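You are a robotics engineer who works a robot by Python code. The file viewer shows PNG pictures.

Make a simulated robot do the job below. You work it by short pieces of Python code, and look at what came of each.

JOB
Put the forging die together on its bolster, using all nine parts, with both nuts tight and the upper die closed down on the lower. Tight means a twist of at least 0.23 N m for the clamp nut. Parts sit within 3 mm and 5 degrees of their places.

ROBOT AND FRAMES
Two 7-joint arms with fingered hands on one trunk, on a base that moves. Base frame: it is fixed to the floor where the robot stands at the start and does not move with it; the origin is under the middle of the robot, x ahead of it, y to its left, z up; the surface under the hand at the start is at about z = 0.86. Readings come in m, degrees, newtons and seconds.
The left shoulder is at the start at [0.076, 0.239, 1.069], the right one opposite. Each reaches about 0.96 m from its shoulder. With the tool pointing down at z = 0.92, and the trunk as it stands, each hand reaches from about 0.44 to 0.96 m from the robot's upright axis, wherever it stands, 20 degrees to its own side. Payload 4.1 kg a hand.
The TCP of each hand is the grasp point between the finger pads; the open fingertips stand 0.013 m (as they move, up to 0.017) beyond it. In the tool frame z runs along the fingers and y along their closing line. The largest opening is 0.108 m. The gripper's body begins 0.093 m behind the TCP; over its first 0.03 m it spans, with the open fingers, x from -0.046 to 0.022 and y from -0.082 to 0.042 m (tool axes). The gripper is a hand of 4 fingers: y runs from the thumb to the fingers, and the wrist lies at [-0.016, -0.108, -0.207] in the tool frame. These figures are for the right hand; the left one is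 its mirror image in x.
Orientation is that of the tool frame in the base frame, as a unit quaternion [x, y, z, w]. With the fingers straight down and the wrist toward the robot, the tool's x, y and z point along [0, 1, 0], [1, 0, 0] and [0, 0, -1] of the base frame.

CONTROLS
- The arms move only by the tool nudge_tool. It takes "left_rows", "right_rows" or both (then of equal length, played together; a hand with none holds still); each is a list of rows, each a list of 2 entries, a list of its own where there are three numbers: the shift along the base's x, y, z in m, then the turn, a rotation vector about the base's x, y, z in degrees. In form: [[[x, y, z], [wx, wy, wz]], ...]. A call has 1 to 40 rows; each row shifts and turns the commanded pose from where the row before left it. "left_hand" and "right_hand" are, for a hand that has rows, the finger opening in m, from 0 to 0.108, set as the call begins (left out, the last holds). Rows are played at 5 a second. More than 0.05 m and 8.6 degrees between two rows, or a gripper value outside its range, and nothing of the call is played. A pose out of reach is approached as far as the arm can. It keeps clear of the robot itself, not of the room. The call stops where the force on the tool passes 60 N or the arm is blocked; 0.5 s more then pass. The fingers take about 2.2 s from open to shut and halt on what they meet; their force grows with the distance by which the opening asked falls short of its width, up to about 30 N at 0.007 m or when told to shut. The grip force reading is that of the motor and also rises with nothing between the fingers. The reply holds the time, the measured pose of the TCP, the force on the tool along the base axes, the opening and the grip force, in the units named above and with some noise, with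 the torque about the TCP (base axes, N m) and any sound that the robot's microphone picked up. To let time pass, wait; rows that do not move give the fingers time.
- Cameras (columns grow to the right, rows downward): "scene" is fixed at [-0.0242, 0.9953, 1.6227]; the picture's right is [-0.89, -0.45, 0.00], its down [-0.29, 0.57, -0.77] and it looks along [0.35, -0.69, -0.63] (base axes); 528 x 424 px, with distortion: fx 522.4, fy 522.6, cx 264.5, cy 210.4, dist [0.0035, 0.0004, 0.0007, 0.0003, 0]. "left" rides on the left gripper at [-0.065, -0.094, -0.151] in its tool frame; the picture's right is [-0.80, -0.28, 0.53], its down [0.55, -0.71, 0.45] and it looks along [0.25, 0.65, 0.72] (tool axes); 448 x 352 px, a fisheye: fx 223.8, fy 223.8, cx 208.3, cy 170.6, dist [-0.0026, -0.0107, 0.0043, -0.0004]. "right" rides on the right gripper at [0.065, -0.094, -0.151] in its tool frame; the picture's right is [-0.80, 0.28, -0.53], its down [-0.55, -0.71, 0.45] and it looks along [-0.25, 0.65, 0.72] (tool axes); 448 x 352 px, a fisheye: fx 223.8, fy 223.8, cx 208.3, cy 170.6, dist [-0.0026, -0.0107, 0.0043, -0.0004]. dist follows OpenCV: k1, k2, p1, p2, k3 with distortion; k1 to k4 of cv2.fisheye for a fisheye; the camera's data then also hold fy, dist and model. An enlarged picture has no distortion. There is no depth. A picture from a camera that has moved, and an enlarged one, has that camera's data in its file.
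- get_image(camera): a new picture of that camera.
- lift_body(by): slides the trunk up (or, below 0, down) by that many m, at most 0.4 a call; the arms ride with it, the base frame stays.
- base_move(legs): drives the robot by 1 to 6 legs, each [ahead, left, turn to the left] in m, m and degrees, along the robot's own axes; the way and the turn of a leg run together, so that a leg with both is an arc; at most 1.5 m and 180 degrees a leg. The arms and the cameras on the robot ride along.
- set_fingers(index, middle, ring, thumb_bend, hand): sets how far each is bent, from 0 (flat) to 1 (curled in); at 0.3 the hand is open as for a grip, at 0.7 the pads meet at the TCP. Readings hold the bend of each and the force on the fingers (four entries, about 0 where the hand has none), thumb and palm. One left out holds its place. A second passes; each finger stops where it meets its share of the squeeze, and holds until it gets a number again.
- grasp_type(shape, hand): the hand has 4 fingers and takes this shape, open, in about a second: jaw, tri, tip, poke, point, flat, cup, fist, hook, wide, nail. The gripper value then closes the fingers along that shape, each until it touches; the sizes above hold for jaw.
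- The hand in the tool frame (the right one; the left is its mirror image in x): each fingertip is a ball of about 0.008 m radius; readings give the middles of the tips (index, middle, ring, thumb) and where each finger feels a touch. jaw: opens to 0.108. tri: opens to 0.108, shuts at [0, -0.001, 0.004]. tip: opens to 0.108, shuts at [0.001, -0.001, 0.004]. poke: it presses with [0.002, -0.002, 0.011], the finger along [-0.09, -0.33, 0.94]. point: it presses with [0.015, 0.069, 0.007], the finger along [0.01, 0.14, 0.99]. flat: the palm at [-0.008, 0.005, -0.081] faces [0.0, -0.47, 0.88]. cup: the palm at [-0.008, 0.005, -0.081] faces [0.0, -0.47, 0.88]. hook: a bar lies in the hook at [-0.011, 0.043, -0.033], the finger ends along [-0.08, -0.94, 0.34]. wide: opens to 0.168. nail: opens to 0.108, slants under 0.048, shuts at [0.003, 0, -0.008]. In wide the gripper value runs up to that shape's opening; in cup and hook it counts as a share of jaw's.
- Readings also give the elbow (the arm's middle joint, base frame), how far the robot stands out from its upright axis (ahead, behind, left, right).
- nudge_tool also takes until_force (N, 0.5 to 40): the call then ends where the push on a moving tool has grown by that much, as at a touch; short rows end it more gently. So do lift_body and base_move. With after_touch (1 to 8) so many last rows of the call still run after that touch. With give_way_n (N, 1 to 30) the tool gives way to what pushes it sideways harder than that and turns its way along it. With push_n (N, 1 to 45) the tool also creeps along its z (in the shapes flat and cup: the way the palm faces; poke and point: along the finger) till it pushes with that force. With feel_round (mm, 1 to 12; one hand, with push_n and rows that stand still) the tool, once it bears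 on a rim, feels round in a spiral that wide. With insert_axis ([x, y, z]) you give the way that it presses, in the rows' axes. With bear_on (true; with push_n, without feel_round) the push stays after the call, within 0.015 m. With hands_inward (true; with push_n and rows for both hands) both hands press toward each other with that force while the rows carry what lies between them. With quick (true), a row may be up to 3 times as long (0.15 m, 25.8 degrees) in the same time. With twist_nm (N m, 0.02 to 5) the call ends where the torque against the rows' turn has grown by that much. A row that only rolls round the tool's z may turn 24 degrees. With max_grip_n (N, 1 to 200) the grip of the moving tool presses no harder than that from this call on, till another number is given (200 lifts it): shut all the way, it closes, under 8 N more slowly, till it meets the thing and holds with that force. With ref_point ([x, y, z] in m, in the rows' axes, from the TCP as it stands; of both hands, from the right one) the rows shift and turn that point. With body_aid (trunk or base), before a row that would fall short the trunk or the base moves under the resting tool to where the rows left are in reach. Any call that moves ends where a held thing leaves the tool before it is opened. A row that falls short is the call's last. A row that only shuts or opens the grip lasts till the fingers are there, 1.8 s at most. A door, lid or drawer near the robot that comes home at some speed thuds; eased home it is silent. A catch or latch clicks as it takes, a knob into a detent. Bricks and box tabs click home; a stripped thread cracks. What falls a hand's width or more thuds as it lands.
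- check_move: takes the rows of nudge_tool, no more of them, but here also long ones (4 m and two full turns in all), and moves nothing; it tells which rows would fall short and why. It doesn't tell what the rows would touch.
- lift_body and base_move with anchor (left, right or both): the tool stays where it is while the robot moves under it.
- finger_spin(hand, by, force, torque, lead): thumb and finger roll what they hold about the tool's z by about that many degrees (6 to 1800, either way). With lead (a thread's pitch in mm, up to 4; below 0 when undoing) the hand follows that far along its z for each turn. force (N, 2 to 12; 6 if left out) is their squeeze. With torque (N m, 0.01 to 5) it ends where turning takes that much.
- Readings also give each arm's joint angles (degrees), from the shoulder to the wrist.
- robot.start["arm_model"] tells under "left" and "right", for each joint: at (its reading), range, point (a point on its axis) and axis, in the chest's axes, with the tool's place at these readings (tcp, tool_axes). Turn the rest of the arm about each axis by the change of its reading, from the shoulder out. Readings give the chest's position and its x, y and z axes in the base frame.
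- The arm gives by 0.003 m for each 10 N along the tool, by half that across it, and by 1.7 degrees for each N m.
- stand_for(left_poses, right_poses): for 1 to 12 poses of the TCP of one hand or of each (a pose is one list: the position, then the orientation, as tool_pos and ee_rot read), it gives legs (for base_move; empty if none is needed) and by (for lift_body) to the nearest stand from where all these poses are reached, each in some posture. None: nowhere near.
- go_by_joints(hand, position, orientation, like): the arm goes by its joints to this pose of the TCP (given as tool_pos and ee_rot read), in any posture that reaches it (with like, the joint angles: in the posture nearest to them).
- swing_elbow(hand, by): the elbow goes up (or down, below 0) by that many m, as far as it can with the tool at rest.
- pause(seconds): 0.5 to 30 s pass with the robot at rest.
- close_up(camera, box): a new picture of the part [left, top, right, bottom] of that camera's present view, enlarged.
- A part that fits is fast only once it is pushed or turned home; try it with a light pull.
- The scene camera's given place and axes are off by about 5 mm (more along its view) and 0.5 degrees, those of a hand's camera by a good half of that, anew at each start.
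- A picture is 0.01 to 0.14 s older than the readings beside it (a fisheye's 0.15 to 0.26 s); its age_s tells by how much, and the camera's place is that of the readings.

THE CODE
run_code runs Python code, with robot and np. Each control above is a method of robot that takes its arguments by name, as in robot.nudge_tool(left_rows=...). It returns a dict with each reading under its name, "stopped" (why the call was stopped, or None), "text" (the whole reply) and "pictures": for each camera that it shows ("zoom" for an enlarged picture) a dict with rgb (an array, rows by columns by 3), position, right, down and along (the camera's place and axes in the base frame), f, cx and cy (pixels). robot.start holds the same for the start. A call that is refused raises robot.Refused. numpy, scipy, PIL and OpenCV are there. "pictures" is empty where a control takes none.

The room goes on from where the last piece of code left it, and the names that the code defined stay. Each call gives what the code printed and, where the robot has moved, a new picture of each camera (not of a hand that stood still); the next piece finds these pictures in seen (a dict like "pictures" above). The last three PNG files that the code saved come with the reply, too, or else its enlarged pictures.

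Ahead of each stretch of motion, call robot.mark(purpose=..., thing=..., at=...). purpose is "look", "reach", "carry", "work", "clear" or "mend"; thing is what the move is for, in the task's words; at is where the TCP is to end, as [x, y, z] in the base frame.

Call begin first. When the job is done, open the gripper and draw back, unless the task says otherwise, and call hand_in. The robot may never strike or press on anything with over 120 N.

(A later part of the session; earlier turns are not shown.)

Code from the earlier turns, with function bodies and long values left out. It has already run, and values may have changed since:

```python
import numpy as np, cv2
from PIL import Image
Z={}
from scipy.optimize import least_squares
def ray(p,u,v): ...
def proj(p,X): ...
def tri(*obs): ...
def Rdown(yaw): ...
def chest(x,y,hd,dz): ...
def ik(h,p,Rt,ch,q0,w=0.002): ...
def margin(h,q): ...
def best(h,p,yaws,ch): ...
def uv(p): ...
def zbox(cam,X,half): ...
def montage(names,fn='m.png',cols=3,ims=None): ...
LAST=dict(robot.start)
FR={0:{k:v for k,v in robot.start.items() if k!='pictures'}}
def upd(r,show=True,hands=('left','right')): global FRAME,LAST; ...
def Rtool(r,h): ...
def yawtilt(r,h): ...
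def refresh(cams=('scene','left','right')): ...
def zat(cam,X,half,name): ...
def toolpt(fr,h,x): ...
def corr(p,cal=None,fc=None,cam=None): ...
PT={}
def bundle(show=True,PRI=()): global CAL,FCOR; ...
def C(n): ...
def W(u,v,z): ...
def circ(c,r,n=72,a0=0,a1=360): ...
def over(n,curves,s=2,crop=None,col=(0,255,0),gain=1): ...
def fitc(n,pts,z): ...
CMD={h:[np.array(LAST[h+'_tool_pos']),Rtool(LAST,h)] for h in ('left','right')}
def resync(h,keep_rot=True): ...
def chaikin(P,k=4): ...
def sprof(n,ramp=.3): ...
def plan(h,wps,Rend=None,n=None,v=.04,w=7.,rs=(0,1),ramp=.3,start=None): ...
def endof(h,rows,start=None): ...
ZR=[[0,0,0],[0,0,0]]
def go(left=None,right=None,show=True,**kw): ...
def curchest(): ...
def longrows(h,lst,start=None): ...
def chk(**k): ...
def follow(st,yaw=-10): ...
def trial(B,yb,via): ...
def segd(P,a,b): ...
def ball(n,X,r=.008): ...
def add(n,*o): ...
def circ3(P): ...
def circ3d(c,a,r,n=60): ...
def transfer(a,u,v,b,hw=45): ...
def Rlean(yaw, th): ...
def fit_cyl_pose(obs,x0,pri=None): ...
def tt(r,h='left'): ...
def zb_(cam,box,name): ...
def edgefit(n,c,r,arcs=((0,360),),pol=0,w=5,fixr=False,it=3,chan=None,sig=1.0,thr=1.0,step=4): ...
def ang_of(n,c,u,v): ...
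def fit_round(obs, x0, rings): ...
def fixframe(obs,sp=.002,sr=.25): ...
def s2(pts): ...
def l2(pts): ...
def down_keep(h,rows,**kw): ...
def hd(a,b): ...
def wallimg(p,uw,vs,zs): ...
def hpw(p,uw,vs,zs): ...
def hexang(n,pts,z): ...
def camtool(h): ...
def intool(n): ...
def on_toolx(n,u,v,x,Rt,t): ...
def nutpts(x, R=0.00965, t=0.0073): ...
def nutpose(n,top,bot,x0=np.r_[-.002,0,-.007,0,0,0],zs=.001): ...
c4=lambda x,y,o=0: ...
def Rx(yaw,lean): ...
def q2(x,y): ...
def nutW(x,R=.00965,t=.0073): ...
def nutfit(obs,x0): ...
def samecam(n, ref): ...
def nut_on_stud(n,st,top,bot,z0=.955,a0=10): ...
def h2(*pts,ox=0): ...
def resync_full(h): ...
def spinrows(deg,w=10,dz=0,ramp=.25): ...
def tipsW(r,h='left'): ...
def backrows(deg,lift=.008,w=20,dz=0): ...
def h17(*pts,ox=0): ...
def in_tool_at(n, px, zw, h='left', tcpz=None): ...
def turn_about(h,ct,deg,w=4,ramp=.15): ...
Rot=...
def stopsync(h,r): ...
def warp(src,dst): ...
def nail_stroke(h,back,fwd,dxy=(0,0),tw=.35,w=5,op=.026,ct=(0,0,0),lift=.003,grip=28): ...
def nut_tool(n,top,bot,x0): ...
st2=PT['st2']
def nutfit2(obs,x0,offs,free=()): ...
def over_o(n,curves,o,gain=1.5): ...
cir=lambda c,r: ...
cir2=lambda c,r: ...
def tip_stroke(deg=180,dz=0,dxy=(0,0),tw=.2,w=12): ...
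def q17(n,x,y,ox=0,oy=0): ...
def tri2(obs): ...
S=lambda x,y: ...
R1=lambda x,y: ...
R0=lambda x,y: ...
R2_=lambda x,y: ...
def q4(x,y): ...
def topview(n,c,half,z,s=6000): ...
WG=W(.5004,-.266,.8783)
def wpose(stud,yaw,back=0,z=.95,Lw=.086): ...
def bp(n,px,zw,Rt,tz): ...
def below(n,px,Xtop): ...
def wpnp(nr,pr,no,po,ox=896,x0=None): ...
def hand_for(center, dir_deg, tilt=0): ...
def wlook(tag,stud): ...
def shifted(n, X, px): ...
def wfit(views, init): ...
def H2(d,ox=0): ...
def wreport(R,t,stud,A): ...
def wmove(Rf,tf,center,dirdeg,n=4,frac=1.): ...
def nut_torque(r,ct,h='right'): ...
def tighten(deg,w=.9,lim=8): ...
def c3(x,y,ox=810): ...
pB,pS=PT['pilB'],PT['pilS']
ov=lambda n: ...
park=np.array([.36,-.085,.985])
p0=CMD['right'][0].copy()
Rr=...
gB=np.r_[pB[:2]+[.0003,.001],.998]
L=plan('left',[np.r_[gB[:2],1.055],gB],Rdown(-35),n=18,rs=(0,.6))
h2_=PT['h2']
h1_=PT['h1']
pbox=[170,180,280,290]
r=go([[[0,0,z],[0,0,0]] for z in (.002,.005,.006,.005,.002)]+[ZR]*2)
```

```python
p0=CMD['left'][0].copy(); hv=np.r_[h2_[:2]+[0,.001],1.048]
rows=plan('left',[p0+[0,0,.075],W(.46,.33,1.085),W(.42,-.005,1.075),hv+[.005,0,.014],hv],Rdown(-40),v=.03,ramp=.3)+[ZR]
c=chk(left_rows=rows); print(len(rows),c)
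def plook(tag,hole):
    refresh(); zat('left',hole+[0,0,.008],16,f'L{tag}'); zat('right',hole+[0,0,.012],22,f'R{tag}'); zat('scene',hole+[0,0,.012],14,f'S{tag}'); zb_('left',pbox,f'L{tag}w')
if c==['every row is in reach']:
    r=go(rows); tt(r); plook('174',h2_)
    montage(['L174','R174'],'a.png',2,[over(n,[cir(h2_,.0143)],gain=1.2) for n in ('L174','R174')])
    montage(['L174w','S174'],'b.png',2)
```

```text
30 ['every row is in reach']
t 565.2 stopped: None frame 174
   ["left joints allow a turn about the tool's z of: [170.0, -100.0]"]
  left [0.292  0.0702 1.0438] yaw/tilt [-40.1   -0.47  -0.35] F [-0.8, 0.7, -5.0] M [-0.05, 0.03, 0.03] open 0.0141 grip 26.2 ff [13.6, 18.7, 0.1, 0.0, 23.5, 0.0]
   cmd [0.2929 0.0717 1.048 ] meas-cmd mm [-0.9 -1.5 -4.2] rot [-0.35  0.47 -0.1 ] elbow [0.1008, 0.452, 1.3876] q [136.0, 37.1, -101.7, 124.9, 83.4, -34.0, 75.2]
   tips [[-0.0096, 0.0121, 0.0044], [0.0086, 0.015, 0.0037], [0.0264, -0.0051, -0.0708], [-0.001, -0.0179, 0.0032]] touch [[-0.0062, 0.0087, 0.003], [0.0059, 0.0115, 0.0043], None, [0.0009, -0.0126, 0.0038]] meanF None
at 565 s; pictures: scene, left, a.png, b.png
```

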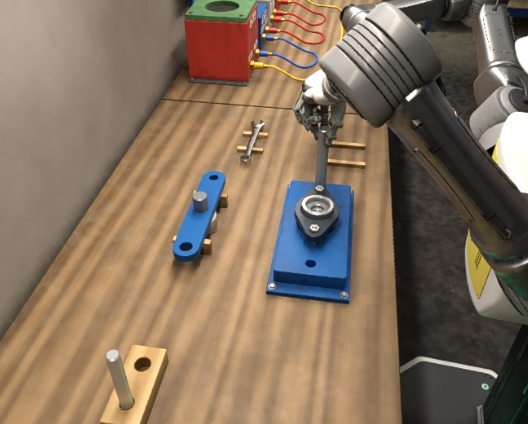

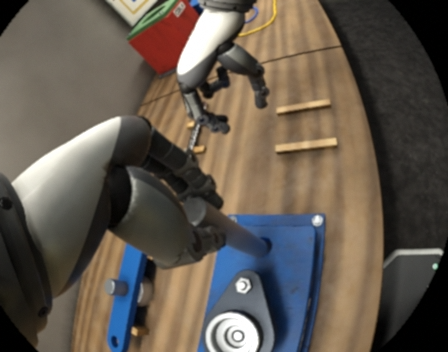

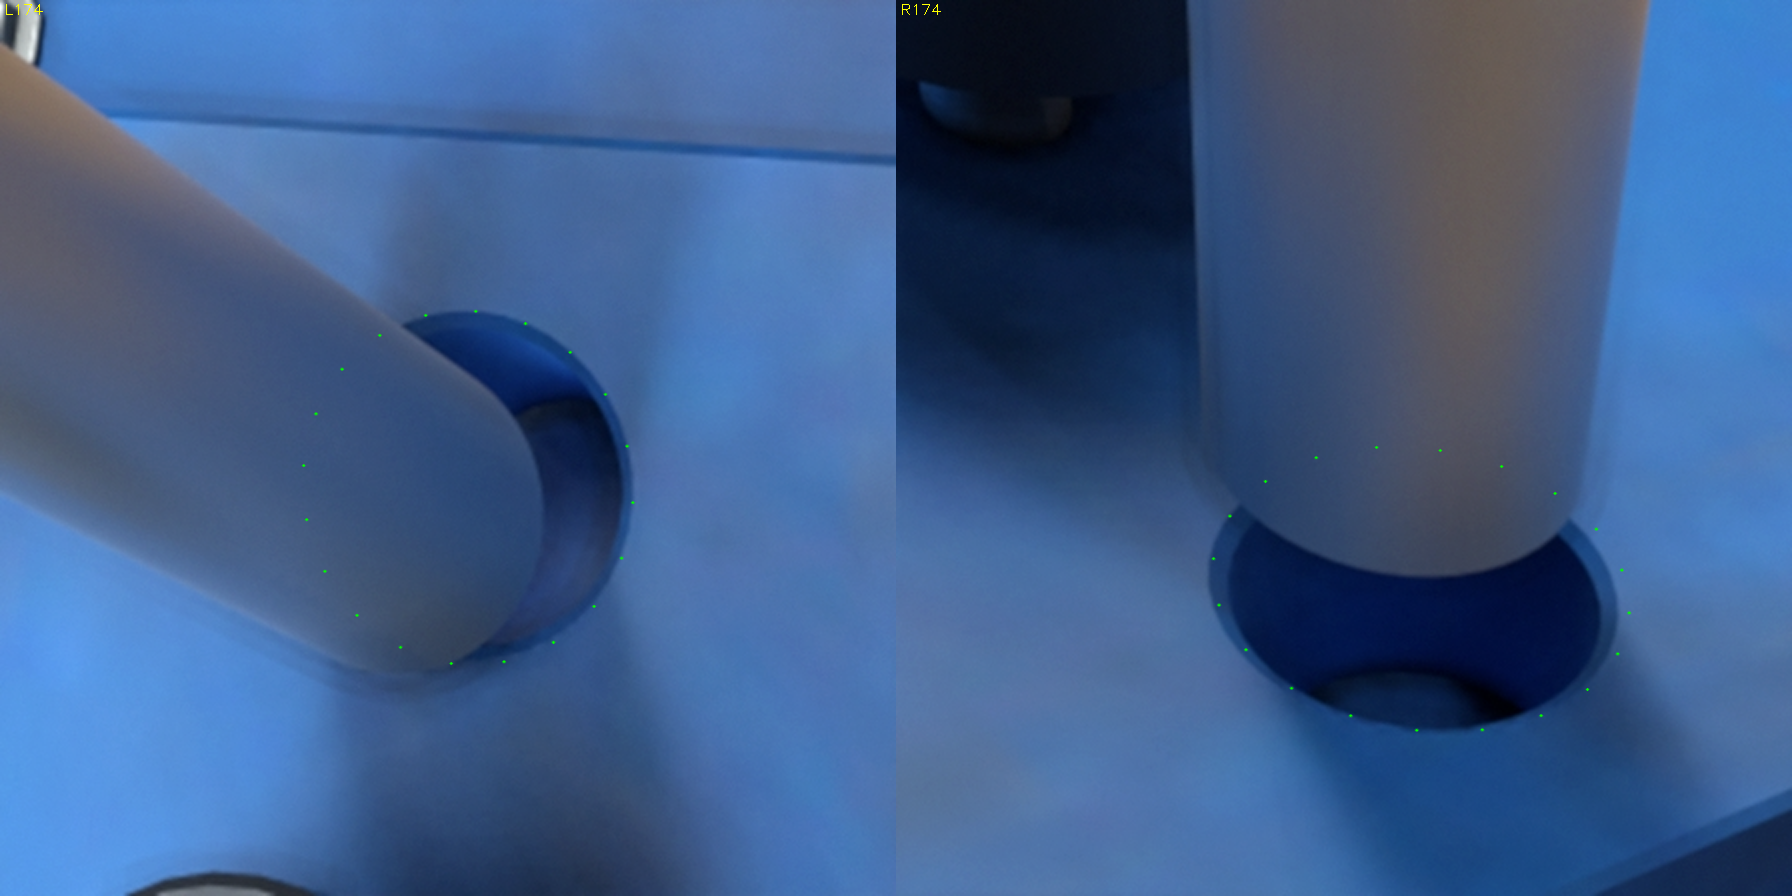

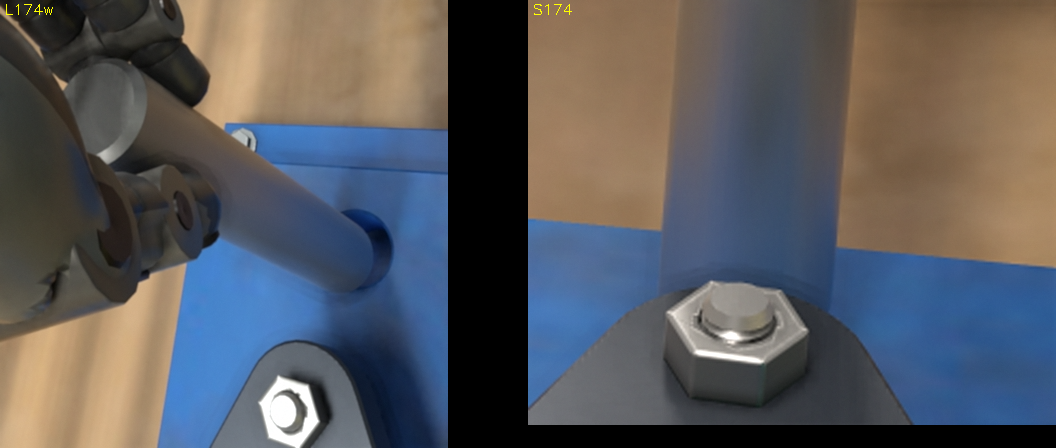

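```python
def camshift_circle(n,c,r,pts):
    p0=C(n); P=np.array(p0['position']); d=(c-P)/np.linalg.norm(c-P); a=np.cross(d,[0,0,1]); a/=np.linalg.norm(a); b=np.cross(d,a)
    def f(x):
        q=proj(p0,cir2(c-x[0]*a-x[1]*b,r)); return [np.linalg.norm(q-e,axis=1).min() for e in pts]
    s=least_squares(f,[0,0],x_scale=.001,diff_step=None); p=dict(p0); p['position']=P+s.x[0]*a+s.x[1]*b; print(n,'shift',(s.x*1000).round(1),'res',np.round(s.fun,1)); return p
def raydist_circle(p,px,c,ax,r):
    o,d=ray(p,*px); X=o+d*np.dot(c-o,ax)/np.dot(d,ax); return np.linalg.norm(X-c)-r
def raydist_axis(p,px,c,ax,r):
    o,d=ray(p,*px); nrm=np.cross(d,ax); nrm/=np.linalg.norm(nrm); return abs(np.dot(c-o,nrm))-r
def cylfit(views,c0,r):
    def f(x):
        c=x[:3]; ax=np.r_[x[3],x[4],1]; ax/=np.linalg.norm(ax); res=[]
        for p,bot,side in views:
            res+=[raydist_circle(p,q,c,ax,r) for q in bot]+[raydist_axis(p,q,c,ax,r) for q in side]
        return np.array(res)*1000
    s=least_squares(f,np.r_[c0,0,0],x_scale=[.001]*3+[.01]*2,loss='soft_l1',f_scale=.3); print('res',s.fun.round(2)); return s.x[:3],s.x[3:]
pL=camshift_circle('L174',h2_,.0143,h2((430,316),(475,311),(530,325),(575,353),(612,405),(632,480),(622,556),(590,608),(545,644)))
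pR=camshift_circle('R174',h2_,.0143,h2((1209,580),(1222,625),(1270,680),(1350,718),(1430,730),(1510,720),(1580,686),(1612,640),(1616,600),(1590,532),(1225,525),ox=896))
cb,tl=cylfit([(pL,h2((500,400),(528,442),(542,500),(537,560),(510,625),(470,655),(420,671)),h2((0,45),(110,120),(400,325),(0,492),(330,655))),
              (pR,h2((1240,508),(1300,548),(1360,569),(1430,577),(1500,566),(1550,540),ox=896),h2((1186,0),(1196,300),(1201,400),(1648,0),(1612,250),(1590,440),ox=896))],h2_+[0,0,.01],.0125)
print('foot - hole mm',((cb-h2_)*1000).round(1),'tilt deg',np.degrees(tl).round(2))
```

```text
L174 shift [-0.  0.] res [1.5 0.6 0.6 1.2 0.2 0.4 0.3 0.5 0.8]
R174 shift [ 0.5 -0.1] res [1.9 0.9 0.5 0.8 0.8 1.5 1.3 2.2 2.9 0.8 3.9]
res [-0.01 -0.03 -0.15 -0.13  0.34  0.09 -0.08 -0.13  0.01  0.01 -0.23 -0.08  0.13 -0.   -0.05 -0.04 -0.02  0.08 -0.02  0.06 -0.01  0.01 -0.11  0.14]
foot - hole mm [-0.4  4.6 13.1] tilt deg [ 0.69 -1.57]
at 565 s; pictures: none, as the robot has not moved
```

```python
def pilmove(cb,tl,target,n=4,h='left'):
    ax=np.r_[tl,1]; ax/=np.linalg.norm(ax); rv=np.cross(ax,[0,0,1]); dR=Rot.from_rotvec(rv)
    v=cb-np.array(LAST[h+'_tool_pos']); p0,R0=CMD[h]; return plan(h,[p0+(target-cb)+v-dR.apply(v)],dR*R0,n=n)
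rows=pilmove(cb,tl,h2_+[0,0,.005])+[ZR]; print(np.sum([r_[0] for r_ in rows],0),np.sum([r_[1] for r_ in rows],0))
r=go(rows); tt(r); plook('175',h2_)
montage(['L175','R175'],'a.png',2,[over(n,[],gain=1.4) for n in ('L175','R175')])
```

```text
[-0.0011 -0.0012 -0.0081] [-1.5737 -0.6921 -0.    ]
t 566.7 stopped: None frame 175
   ["left joints allow a turn about the tool's z of: [210.0, -100.0]"]
  left [0.2919 0.0688 1.0355] yaw/tilt [-40.34   0.2   -1.8 ] F [0.0, -0.4, -5.8] M [0.01, 0.02, -0.01] open 0.0141 grip 26.4 ff [11.3, 15.7, 0.0, 0.0, 22.8, 0.0]
   cmd [0.2918 0.0705 1.0399] meas-cmd mm [ 0.1 -1.7 -4.4] rot [-0.22  0.48 -0.36] elbow [0.1095, 0.4583, 1.3793] q [134.0, 37.3, -101.9, 126.2, 76.9, -33.5, 79.9]
   tips [[-0.0087, 0.0123, 0.0038], [0.0093, 0.0153, 0.0038], [0.0264, -0.0051, -0.0708], [-0.001, -0.0179, 0.0032]] touch [[-0.0055, 0.0092, 0.0037], [0.007, 0.0109, 0.0041], None, [0.0011, -0.0116, 0.0035]] meanF None
at 567 s; pictures: scene, left, a.png
```

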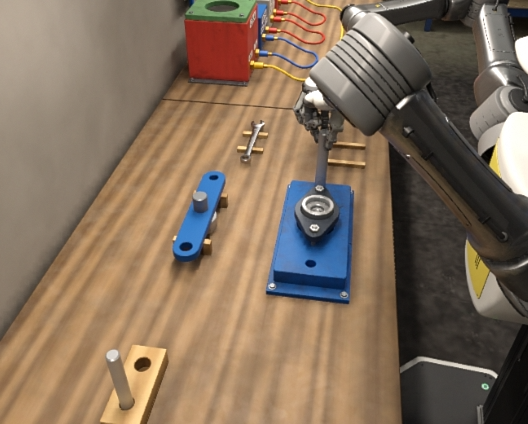

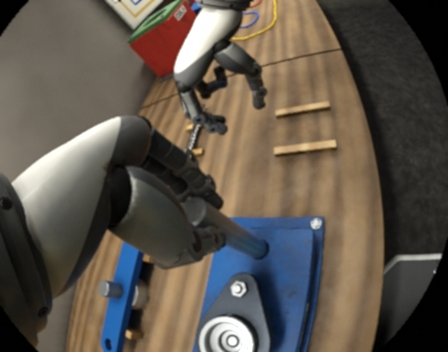

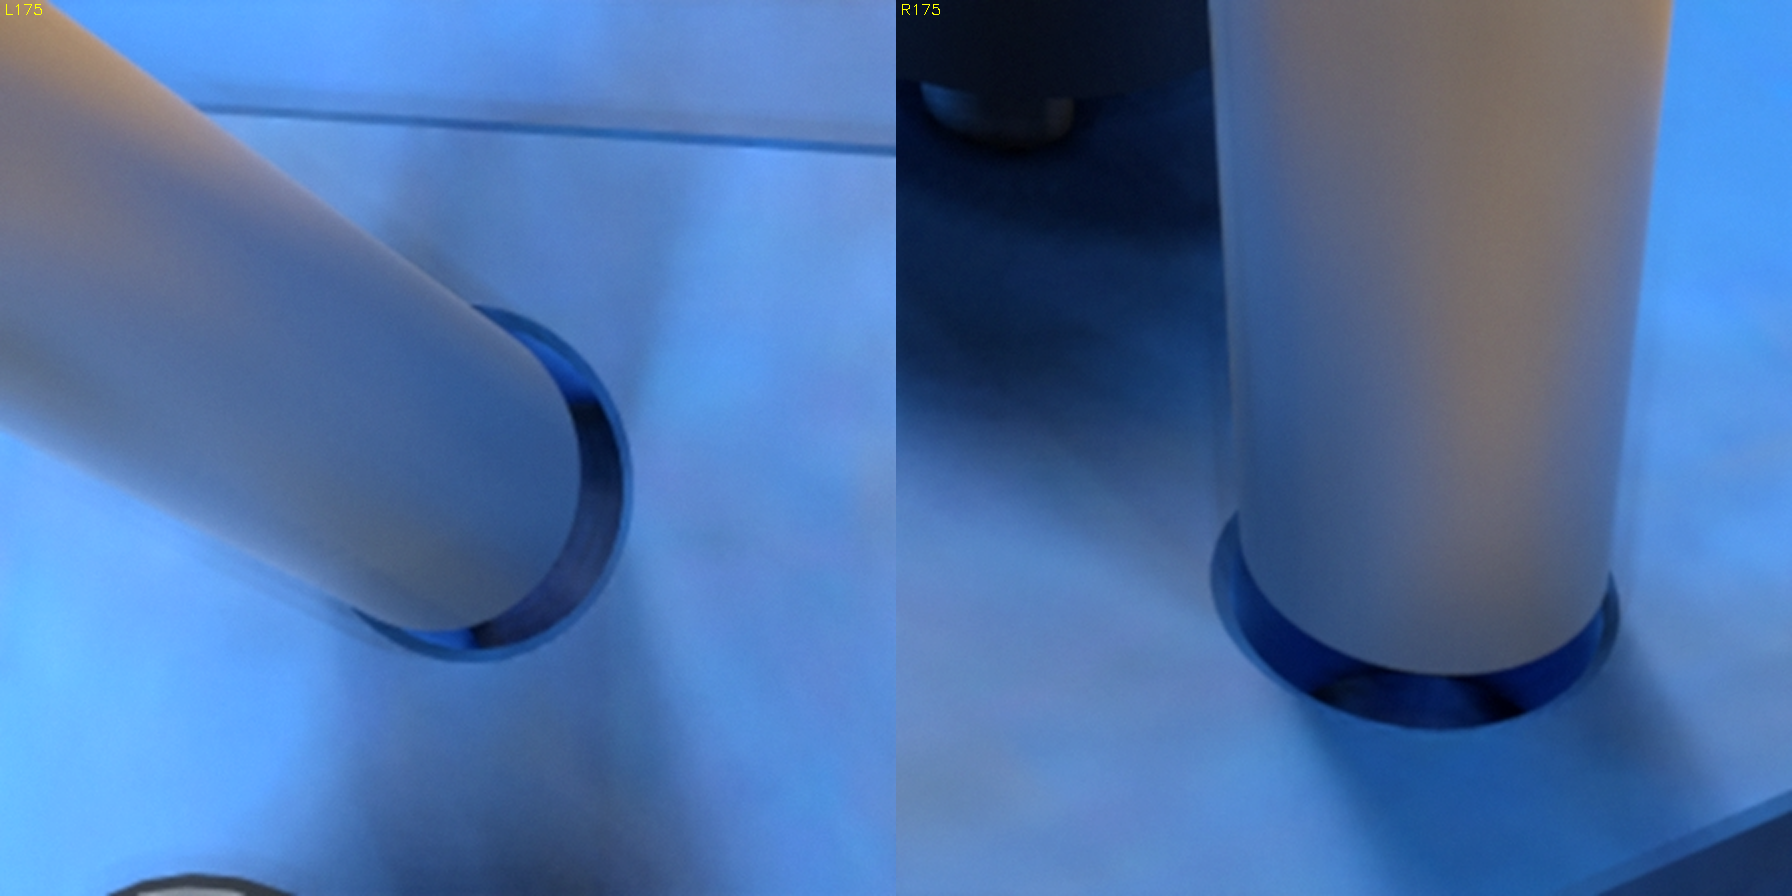

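```python
pL=camshift_circle('L175',h2_,.0143,h2((490,306),(540,324),(585,362),(620,420),(633,490),(618,560),(580,615),(530,650),(470,661),(410,650),(365,622)))
pR=camshift_circle('R175',h2_,.0143,h2((1211,575),(1224,625),(1272,680),(1350,717),(1435,730),(1512,719),(1582,686),(1614,640),(1618,600),(1225,527),ox=896))
cb,tl=cylfit([(pL,h2((540,362),(570,410),(581,470),(570,535),(535,590),(490,620),(435,631)),h2((55,0),(200,107),(470,303),(0,430),(340,600))),
              (pR,h2((1255,580),(1300,630),(1365,664),(1450,675),(1530,661),(1585,625),ox=896),h2((1209,0),(1228,300),(1238,500),(1672,0),(1636,300),(1612,550),ox=896))],h2_+[0,0,.005],.0125)
print('foot - hole mm',((cb-h2_)*1000).round(1),'tilt deg',np.degrees(tl).round(2))
if np.linalg.norm((cb-h2_)[:2])<.0025 and np.abs(np.degrees(tl)).max()<1.2:
    rows=pilmove(cb,tl,np.r_[h2_[:2],cb[2]-.0015],n=2)+[[[0,0,-.002],[0,0,0]]]*3+[[[0,0,-.004],[0,0,0]]]*12
    r=down_keep('left',rows,until_force=8)
    plook('176',h2_); zat('scene',h2_+[0,0,.07],50,'S176w')
    montage(['R176','L176w','S176w'],'a.png',3)
```

```text
L175 shift [-0.5  1.4] res [2.2 1.8 1.6 0.7 0.8 0.9 0.6 0.6 1.1 1.2 1.7]
R175 shift [ 0.2 -0.1] res [2.1 0.5 1.  0.5 0.4 1.4 0.9 1.8 2.8 3.8]
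res [-0.09 -0.01 -0.07 -0.02  0.03 -0.01 -0.04  0.07  0.02  0.12  0.13 -0.   -0.05  0.07  0.22 -0.04 -0.08 -0.07 -0.11 -0.14  0.01 -0.02 -0.19  0.05]
foot - hole mm [0.6 0.5 4.7] tilt deg [-0.17 -0.56]
t 570.1 stopped: stopped in row 15 (left hand): the force on the tool changed by as much as was asked; the commanded pose now lies on the row's line, as far along as the tool got frame 176
   ["left joints allow a turn about the tool's z of: [20.0, -90.0]", "stopped in row 15 (left hand): the force on the tool changed by as much as was asked; the commanded pose now lies on the row's line, as far along as the tool got"]
  left [0.2916 0.0694 1.0006] yaw/tilt [-40.28  -0.03  -2.67] F [-0.6, 0.6, -3.9] M [-0.03, 0.0, -0.04] open 0.0151 grip 26.4 ff [11.8, 17.2, 0.0, 0.0, 24.1, 0.0]
   cmd [0.2916 0.0712 0.9845] meas-cmd mm [ 0.  -1.8 16.1] rot [-0.54  0.54 -0.32] elbow [0.135, 0.4641, 1.3521] q [128.7, 36.2, -102.8, 127.9, 66.0, -34.7, 87.0]
   tips [[-0.0087, 0.0123, 0.0038], [0.0086, 0.0145, 0.0026], [0.0264, -0.0051, -0.0708], [-0.001, -0.0179, 0.0032]] touch [[-0.0058, 0.0084, 0.0026], [0.0068, 0.0112, 0.0039], None, [0.0015, -0.013, 0.0028]] meanF None
at 570 s; pictures: scene, left, a.png
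```

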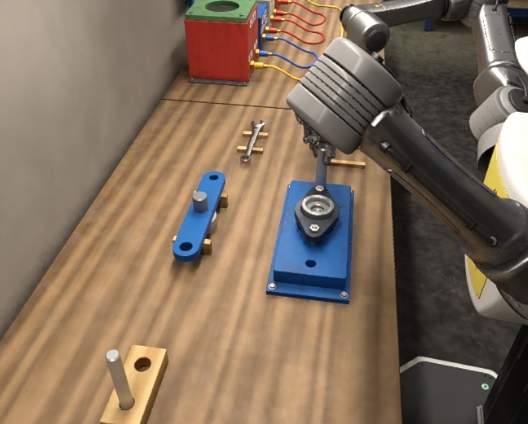

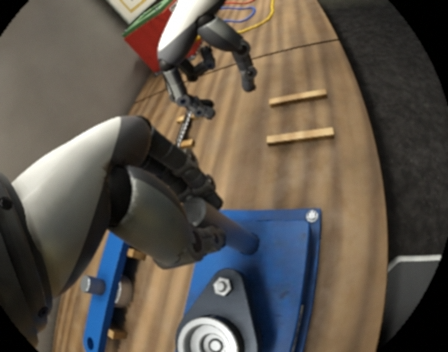

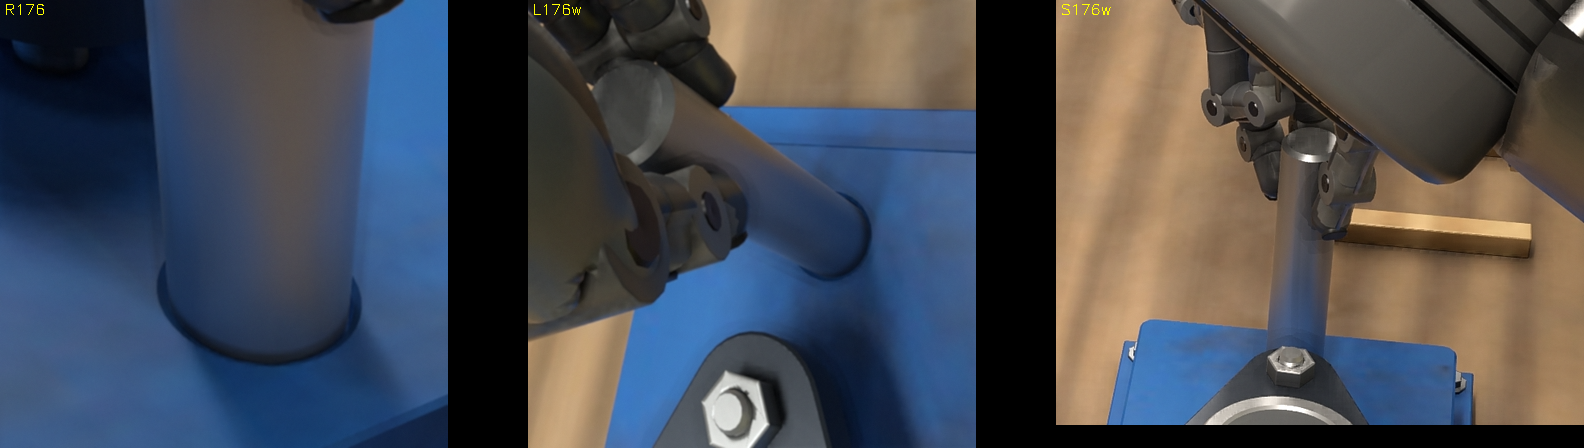

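```python
o,d=ray(pR,*h2((1410,672),ox=896)[0]) if False else ray(C('R174'),*h2((1410,672),ox=896)[0])
ts=np.linspace(.2,.35,3000); X=o+np.outer(ts,d/np.linalg.norm(d)); rr=np.linalg.norm(X[:,:2]-h2_[:2],axis=1); k=np.where(rr<.0131)[0][-1]; print('hole floor z',X[k,2])
print('foot z',cb[2]-.0015-(FR[175]['left_tool_pos'][2]-LAST['left_tool_pos'][2]))
if abs(X[k,2]-(cb[2]-.0015-(FR[175]['left_tool_pos'][2]-LAST['left_tool_pos'][2])))<.003:
    gS=np.r_[pS[:2]+[.0003,.001],.998]; p0=CMD['left'][0].copy()
    robot.mark(purpose='reach',thing='small guide pillar',at=gS.tolist())
    rows=[ZR]*3+plan('left',[p0+[0,0,.085],[.33,.40,1.09],np.r_[gS[:2],1.085],gS],Rdown(-60),v=.04,rs=(.15,.8),ramp=.25)+[ZR]
    c=chk(left_rows=rows); print(len(rows),c)
    if c==['every row is in reach']:
        r=go(rows,left_hand=0.046); tt(r)
        refresh(); zat('left',gS,42,'L177'); zat('scene',h2_+[0,0,.07],50,'S177w')
        montage(['L177','S177w'],'a.png',2,[over('L177',[cir(pS,.01)],s=1,gain=1.3),Z['S177w']['rgb']])
```

```text
hole floor z 0.8716423155206058
foot z 0.8729460189805741
27 ['every row is in reach']
t 577.6 stopped: None frame 177
   ["left joints allow a turn about the tool's z of: [60.0, -240.0]"]
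  left [0.358 0.693 0.998] yaw/tilt [-60.34  -0.41  -0.23] F [0.0, 0.0, 0.4] M [0.0, 0.0, 0.0] open 0.0468 grip 0.0 ff [0.0, 0.0, 0.0, 0.1, 0.1, 0.1]
   cmd [0.3574 0.694  0.998 ] meas-cmd mm [ 0.6 -1.   0. ] rot [-0.23  0.41 -0.34] elbow [-0.0198, 0.7208, 1.2148] q [96.4, 80.5, -89.2, 76.5, 140.5, -74.2, -62.1]
   tips [[-0.0085, 0.0308, 0.0047], [0.0094, 0.0315, 0.0039], [0.0263, -0.0085, -0.0601], [0.0028, -0.031, 0.003]] touch None meanF None
at 578 s; pictures: scene, left, a.png
```

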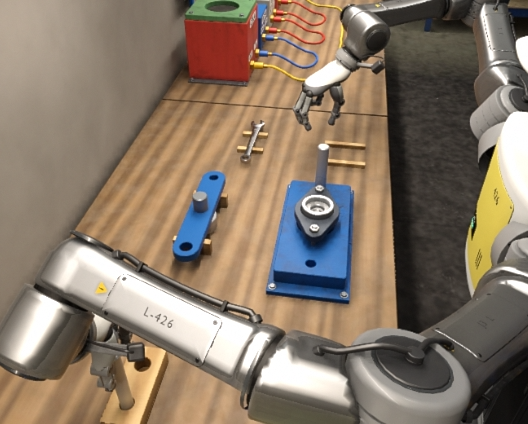

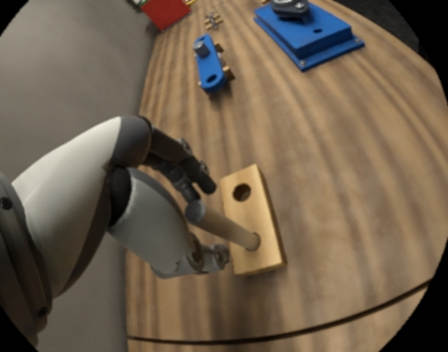

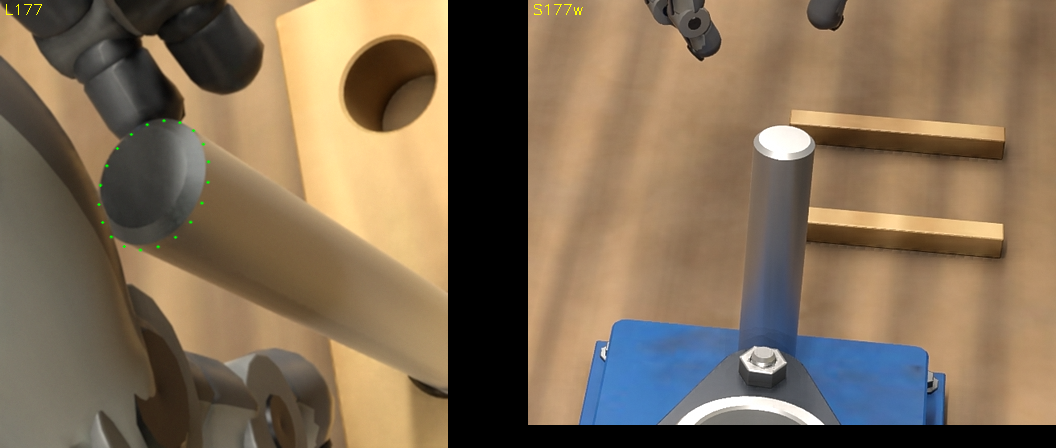

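```python
r=go([ZR]*4,left_hand=0.,max_grip_n=20); tt(r); zb_('left',pbox,'L178')
robot.mark(purpose='carry',thing='small guide pillar',at=[float(h1_[0]),float(h1_[1]),1.003])
r=go([[[0,0,z],[0,0,0]] for z in (.002,.005,.006,.005,.002)]+[ZR]); tt(r)
refresh(('left',)); zb_('left',pbox,'L179')
montage(['L178','L179'],'a.png',2)
```

```text
t 580.1 stopped: None frame 178
   ["left joints allow a turn about the tool's z of: [60.0, -240.0]"]
  left [0.3581 0.693  0.9977] yaw/tilt [-60.34  -0.38  -0.34] F [-0.2, 0.0, -0.3] M [-0.03, 0.0, -0.01] open 0.0131 grip 14.1 ff [5.2, 6.8, 0.1, 0.1, 11.0, 0.0]
   cmd [0.3574 0.694  0.998 ] meas-cmd mm [ 0.7 -1.  -0.3] rot [-0.34  0.38 -0.34] elbow [-0.0198, 0.7208, 1.2148] q [96.4, 80.5, -89.2, 76.5, 140.5, -74.2, -62.1]
   tips [[-0.0088, 0.0098, 0.0053], [0.0091, 0.0117, 0.0039], [0.0266, -0.0068, -0.0654], [0.0001, -0.0158, 0.0029]] touch [[-0.0064, 0.0065, 0.0039], [0.0077, 0.0088, 0.0036], None, [-0.0001, -0.01, 0.0027]] meanF [0.09, -0.02, 0.08]
t 581.8 stopped: None frame 179
   ["left joints allow a turn about the tool's z of: [50.0, -240.0]"]
  left [0.3579 0.6924 1.0171] yaw/tilt [-60.34  -0.5   -0.37] F [0.6, -0.3, -4.1] M [-0.01, -0.01, 0.03] open 0.0128 grip 20.4 ff [8.7, 8.8, 0.0, 0.0, 17.0, 0.1]
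   cmd [0.3574 0.694  1.018 ] meas-cmd mm [ 0.5 -1.6 -0.9] rot [-0.37  0.49 -0.34] elbow [-0.0174, 0.7202, 1.2222] q [97.7, 80.4, -88.1, 75.5, 140.2, -76.4, -60.8]
   tips [[-0.009, 0.0112, 0.0041], [0.0108, 0.0115, 0.0041], [0.0269, -0.0036, -0.0709], [-0.0003, -0.0153, 0.0022]] touch [[-0.0055, 0.0064, 0.0033], [0.0074, 0.0082, 0.0038], None, [0.0002, -0.0103, 0.0016]] meanF None
at 582 s; pictures: scene, left, a.png
```

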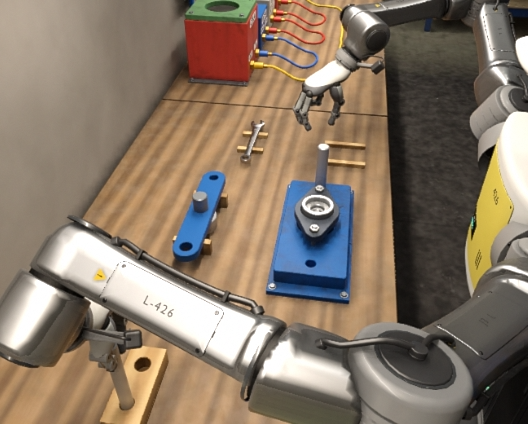

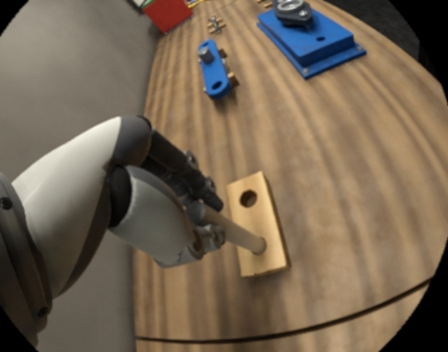

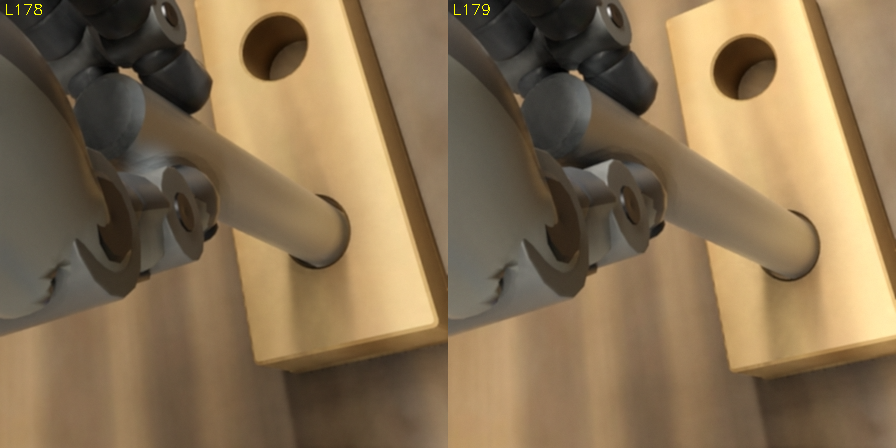

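```python
p0=CMD['left'][0].copy(); hv=np.r_[h1_[:2]+[0,.0005],1.048]
rows=plan('left',[p0+[0,0,.06],[.28,.47,1.078],hv+[.003,.01,.018],hv],Rdown(-85),v=.028,ramp=.3,rs=(.1,.9))+[ZR]
c=chk(left_rows=rows); print(len(rows),c)
if c==['every row is in reach']:
    r=go(rows); tt(r); plook('180',h1_); zat('right',h1_+[0,0,.05],24,'R180w')
    montage(['L180','R180w'],'a.png',2,[over(n,[cir(h1_,.0116)],gain=1.3) for n in ('L180','R180w')])
    montage(['L180w','S180','R180'],'b.png',3)
```

```text
23 ['every row is in reach']
t 587.7 stopped: None frame 180
   ["left joints allow a turn about the tool's z of: [180.0, -30.0]"]
  left [0.2212 0.2971 1.0468] yaw/tilt [-85.07  -0.34  -0.13] F [-0.5, 0.0, -3.7] M [-0.01, 0.01, 0.0] open 0.0124 grip 20.2 ff [7.6, 14.2, 0.0, 0.0, 17.0, 0.0]
   cmd [0.2206 0.2992 1.048 ] meas-cmd mm [ 0.6 -2.1 -1.2] rot [-0.13  0.34 -0.07] elbow [0.0093, 0.6698, 1.2957] q [116.1, 72.6, -84.7, 130.9, 138.1, -48.6, -25.9]
   tips [[-0.0105, 0.0101, 0.0043], [0.0079, 0.0115, 0.0035], [0.0269, -0.0036, -0.0709], [-0.0003, -0.0153, 0.0022]] touch [[-0.0061, 0.0059, 0.004], [0.0062, 0.0087, 0.0056], None, [0.0006, -0.0109, 0.0025]] meanF None
at 588 s; pictures: scene, left, a.png, b.png
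```

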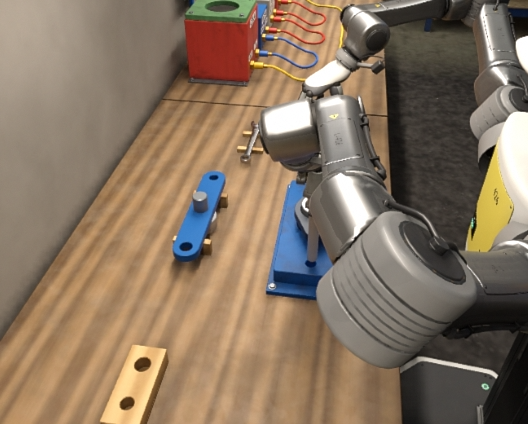

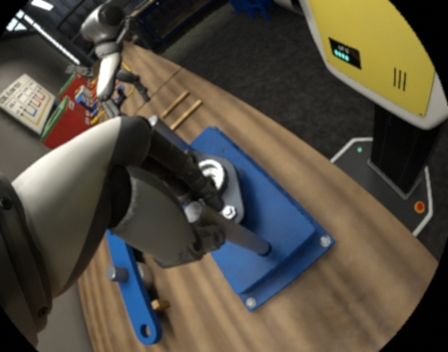

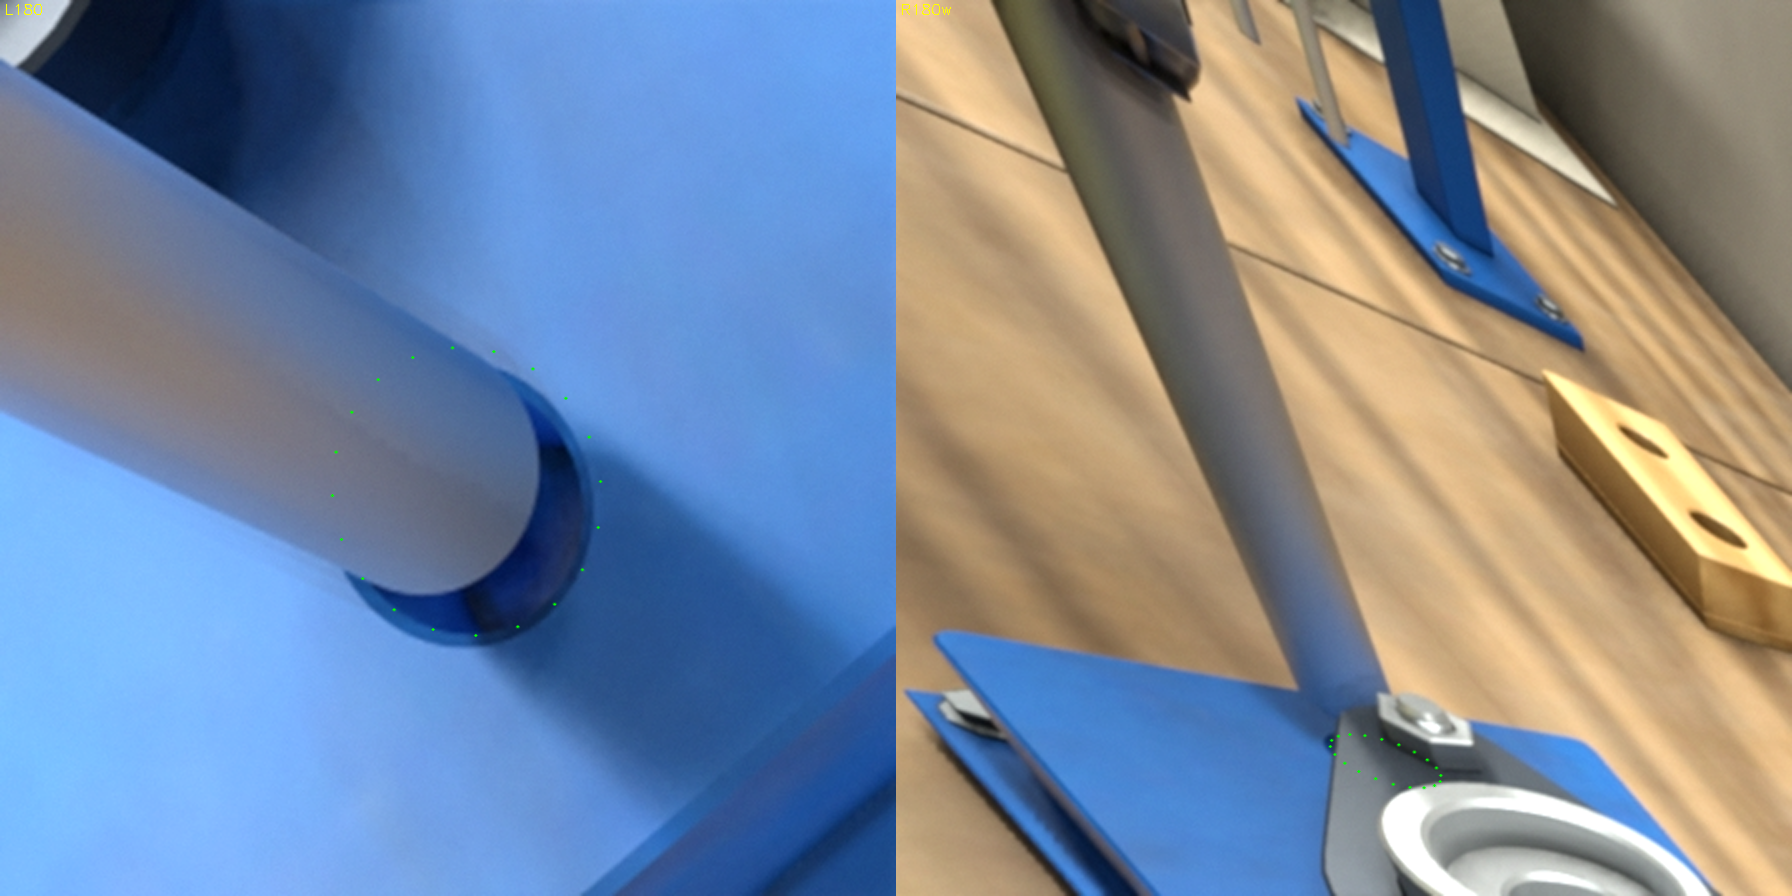

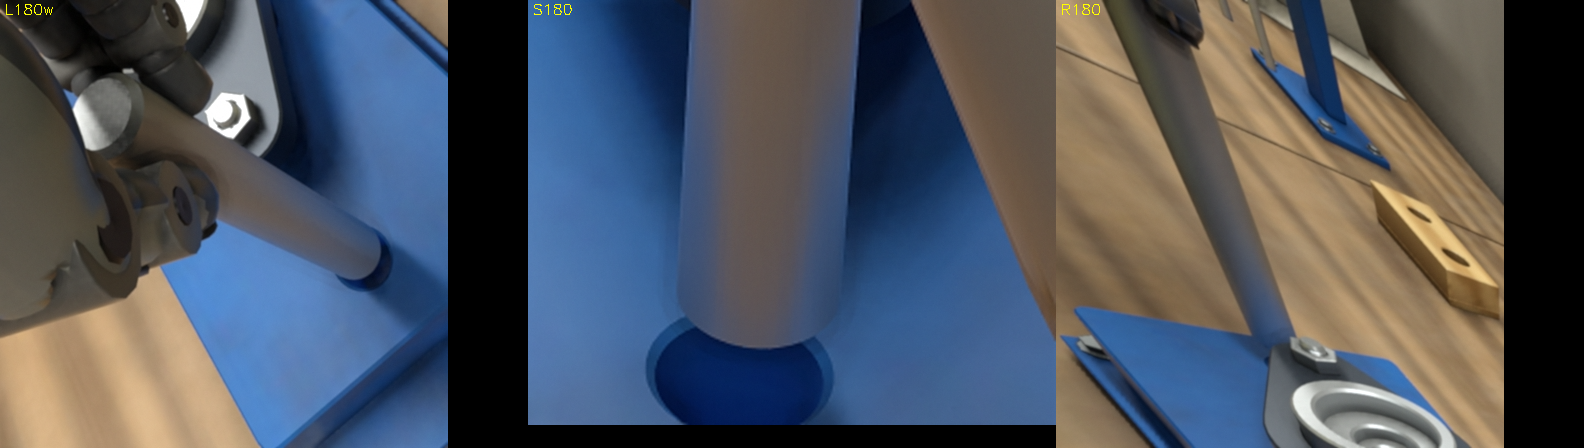

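```python
def p1(*pts,ox=0): return [np.array([x-ox,y],float) for x,y in pts]
pL=camshift_circle('L180',h1_,.0116,h2((503,369),(545,395),(578,438),(594,500),(585,560),(555,612),(510,639),(465,646),(410,633),(370,605),(346,573)))
pSc=camshift_circle('S180',h1_,.0116,p1((686,317),(662,337),(646,365),(651,398),(672,422),(808,421),(828,400),(833,375),(826,352),(815,337),ox=528))
pR=dict(C('R180w')); pR['position']=np.array(pR['position'])+shifted('R180w',st2,h2((1423,711),ox=896)[0])
cb,tl=cylfit([(pL,h2((520,398),(535,435),(539,475),(528,525),(500,565),(460,589),(418,595),(380,588)),h2((20,70),(130,137),(300,243),(460,342),(0,413),(170,490),(335,565))),
              (pSc,p1((686,315),(705,334),(735,346),(765,349),(795,344),(820,331),ox=528),p1((693,0),(684,160),(678,290),(861,0),(851,160),(843,285),ox=528)),
              (pR,[],h2((992,0),(1068,170),(1180,425),(1295,685),(1183,125),(1227,243),(1305,465),(1385,688),ox=896))],h1_+[0,0,.01],.01)
print('foot - hole mm',((cb-h1_)*1000).round(1),'tilt deg',np.degrees(tl).round(2))
```

```text
L180 shift [1.1 0. ] res [0.7 0.4 0.1 0.4 0.5 0.9 0.2 0.6 0.7 0.3 0.2]
S180 shift [ 0.1 -0.2] res [0.4 3.  1.3 1.2 2.2 2.9 1.1 0.3 0.8 1.8]
res [-0.08 -0.09 -0.08  0.01  0.04  0.01 -0.    0.12  0.    0.07  0.03  0.05  0.06  0.   -0.05 -0.07  0.15  0.13  0.05 -0.09 -0.24 -0.26 -0.13 -0.17 -0.01  0.04
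  0.05 -0.28 -0.42 -0.37 -0.45 -0.32 -0.08 -0.4  -0.49]
foot - hole mm [-1.9  0.6 15.4] tilt deg [ 1.62 -1.4 ]
at 588 s; pictures: none, as the robot has not moved
```

```python
rows=pilmove(cb,tl,h1_+[0,0,.0055])+[ZR]; print(np.sum([r_[0] for r_ in rows],0),np.sum([r_[1] for r_ in rows],0))
r=go(rows); tt(r); plook('181',h1_); zat('scene',h1_+[0,0,.004],14,'S181')
Image.fromarray(over('L181',[],gain=1.3)).save('a.png'); Image.fromarray(over('S181',[],gain=1.3)).save('b.png'); zat('right',h1_+[0,0,.05],24,'R181w'); Image.fromarray(over('R181w',[],gain=1.3)).save('c.png')
```

```text
[-0.0016  0.0025 -0.0099] [-1.4033 -1.6211 -0.    ]
t 589.2 stopped: None frame 181
   ["left joints allow a turn about the tool's z of: [180.0, -20.0]"]
  left [0.2186 0.3016 1.0363] yaw/tilt [-84.97   1.09  -1.33] F [-0.1, 0.4, -2.7] M [-0.02, 0.01, 0.01] open 0.0118 grip 19.7 ff [7.1, 13.8, 0.0, 0.1, 17.0, 0.0]
   cmd [0.219  0.3018 1.0381] meas-cmd mm [-0.4 -0.2 -1.8] rot [0.07 0.53 0.04] elbow [0.0006, 0.6746, 1.2914] q [115.9, 74.1, -86.2, 133.1, 136.7, -45.6, -26.8]
   tips [[-0.0105, 0.0101, 0.0043], [0.0079, 0.0115, 0.0035], [0.0269, -0.0036, -0.0709], [-0.0003, -0.0153, 0.0022]] touch [[-0.0069, 0.0059, 0.0042], [0.0059, 0.0076, 0.0053], None, [0.0006, -0.0104, 0.0027]] meanF None
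at 589 s; pictures: scene, left, a.png, b.png, c.png
```

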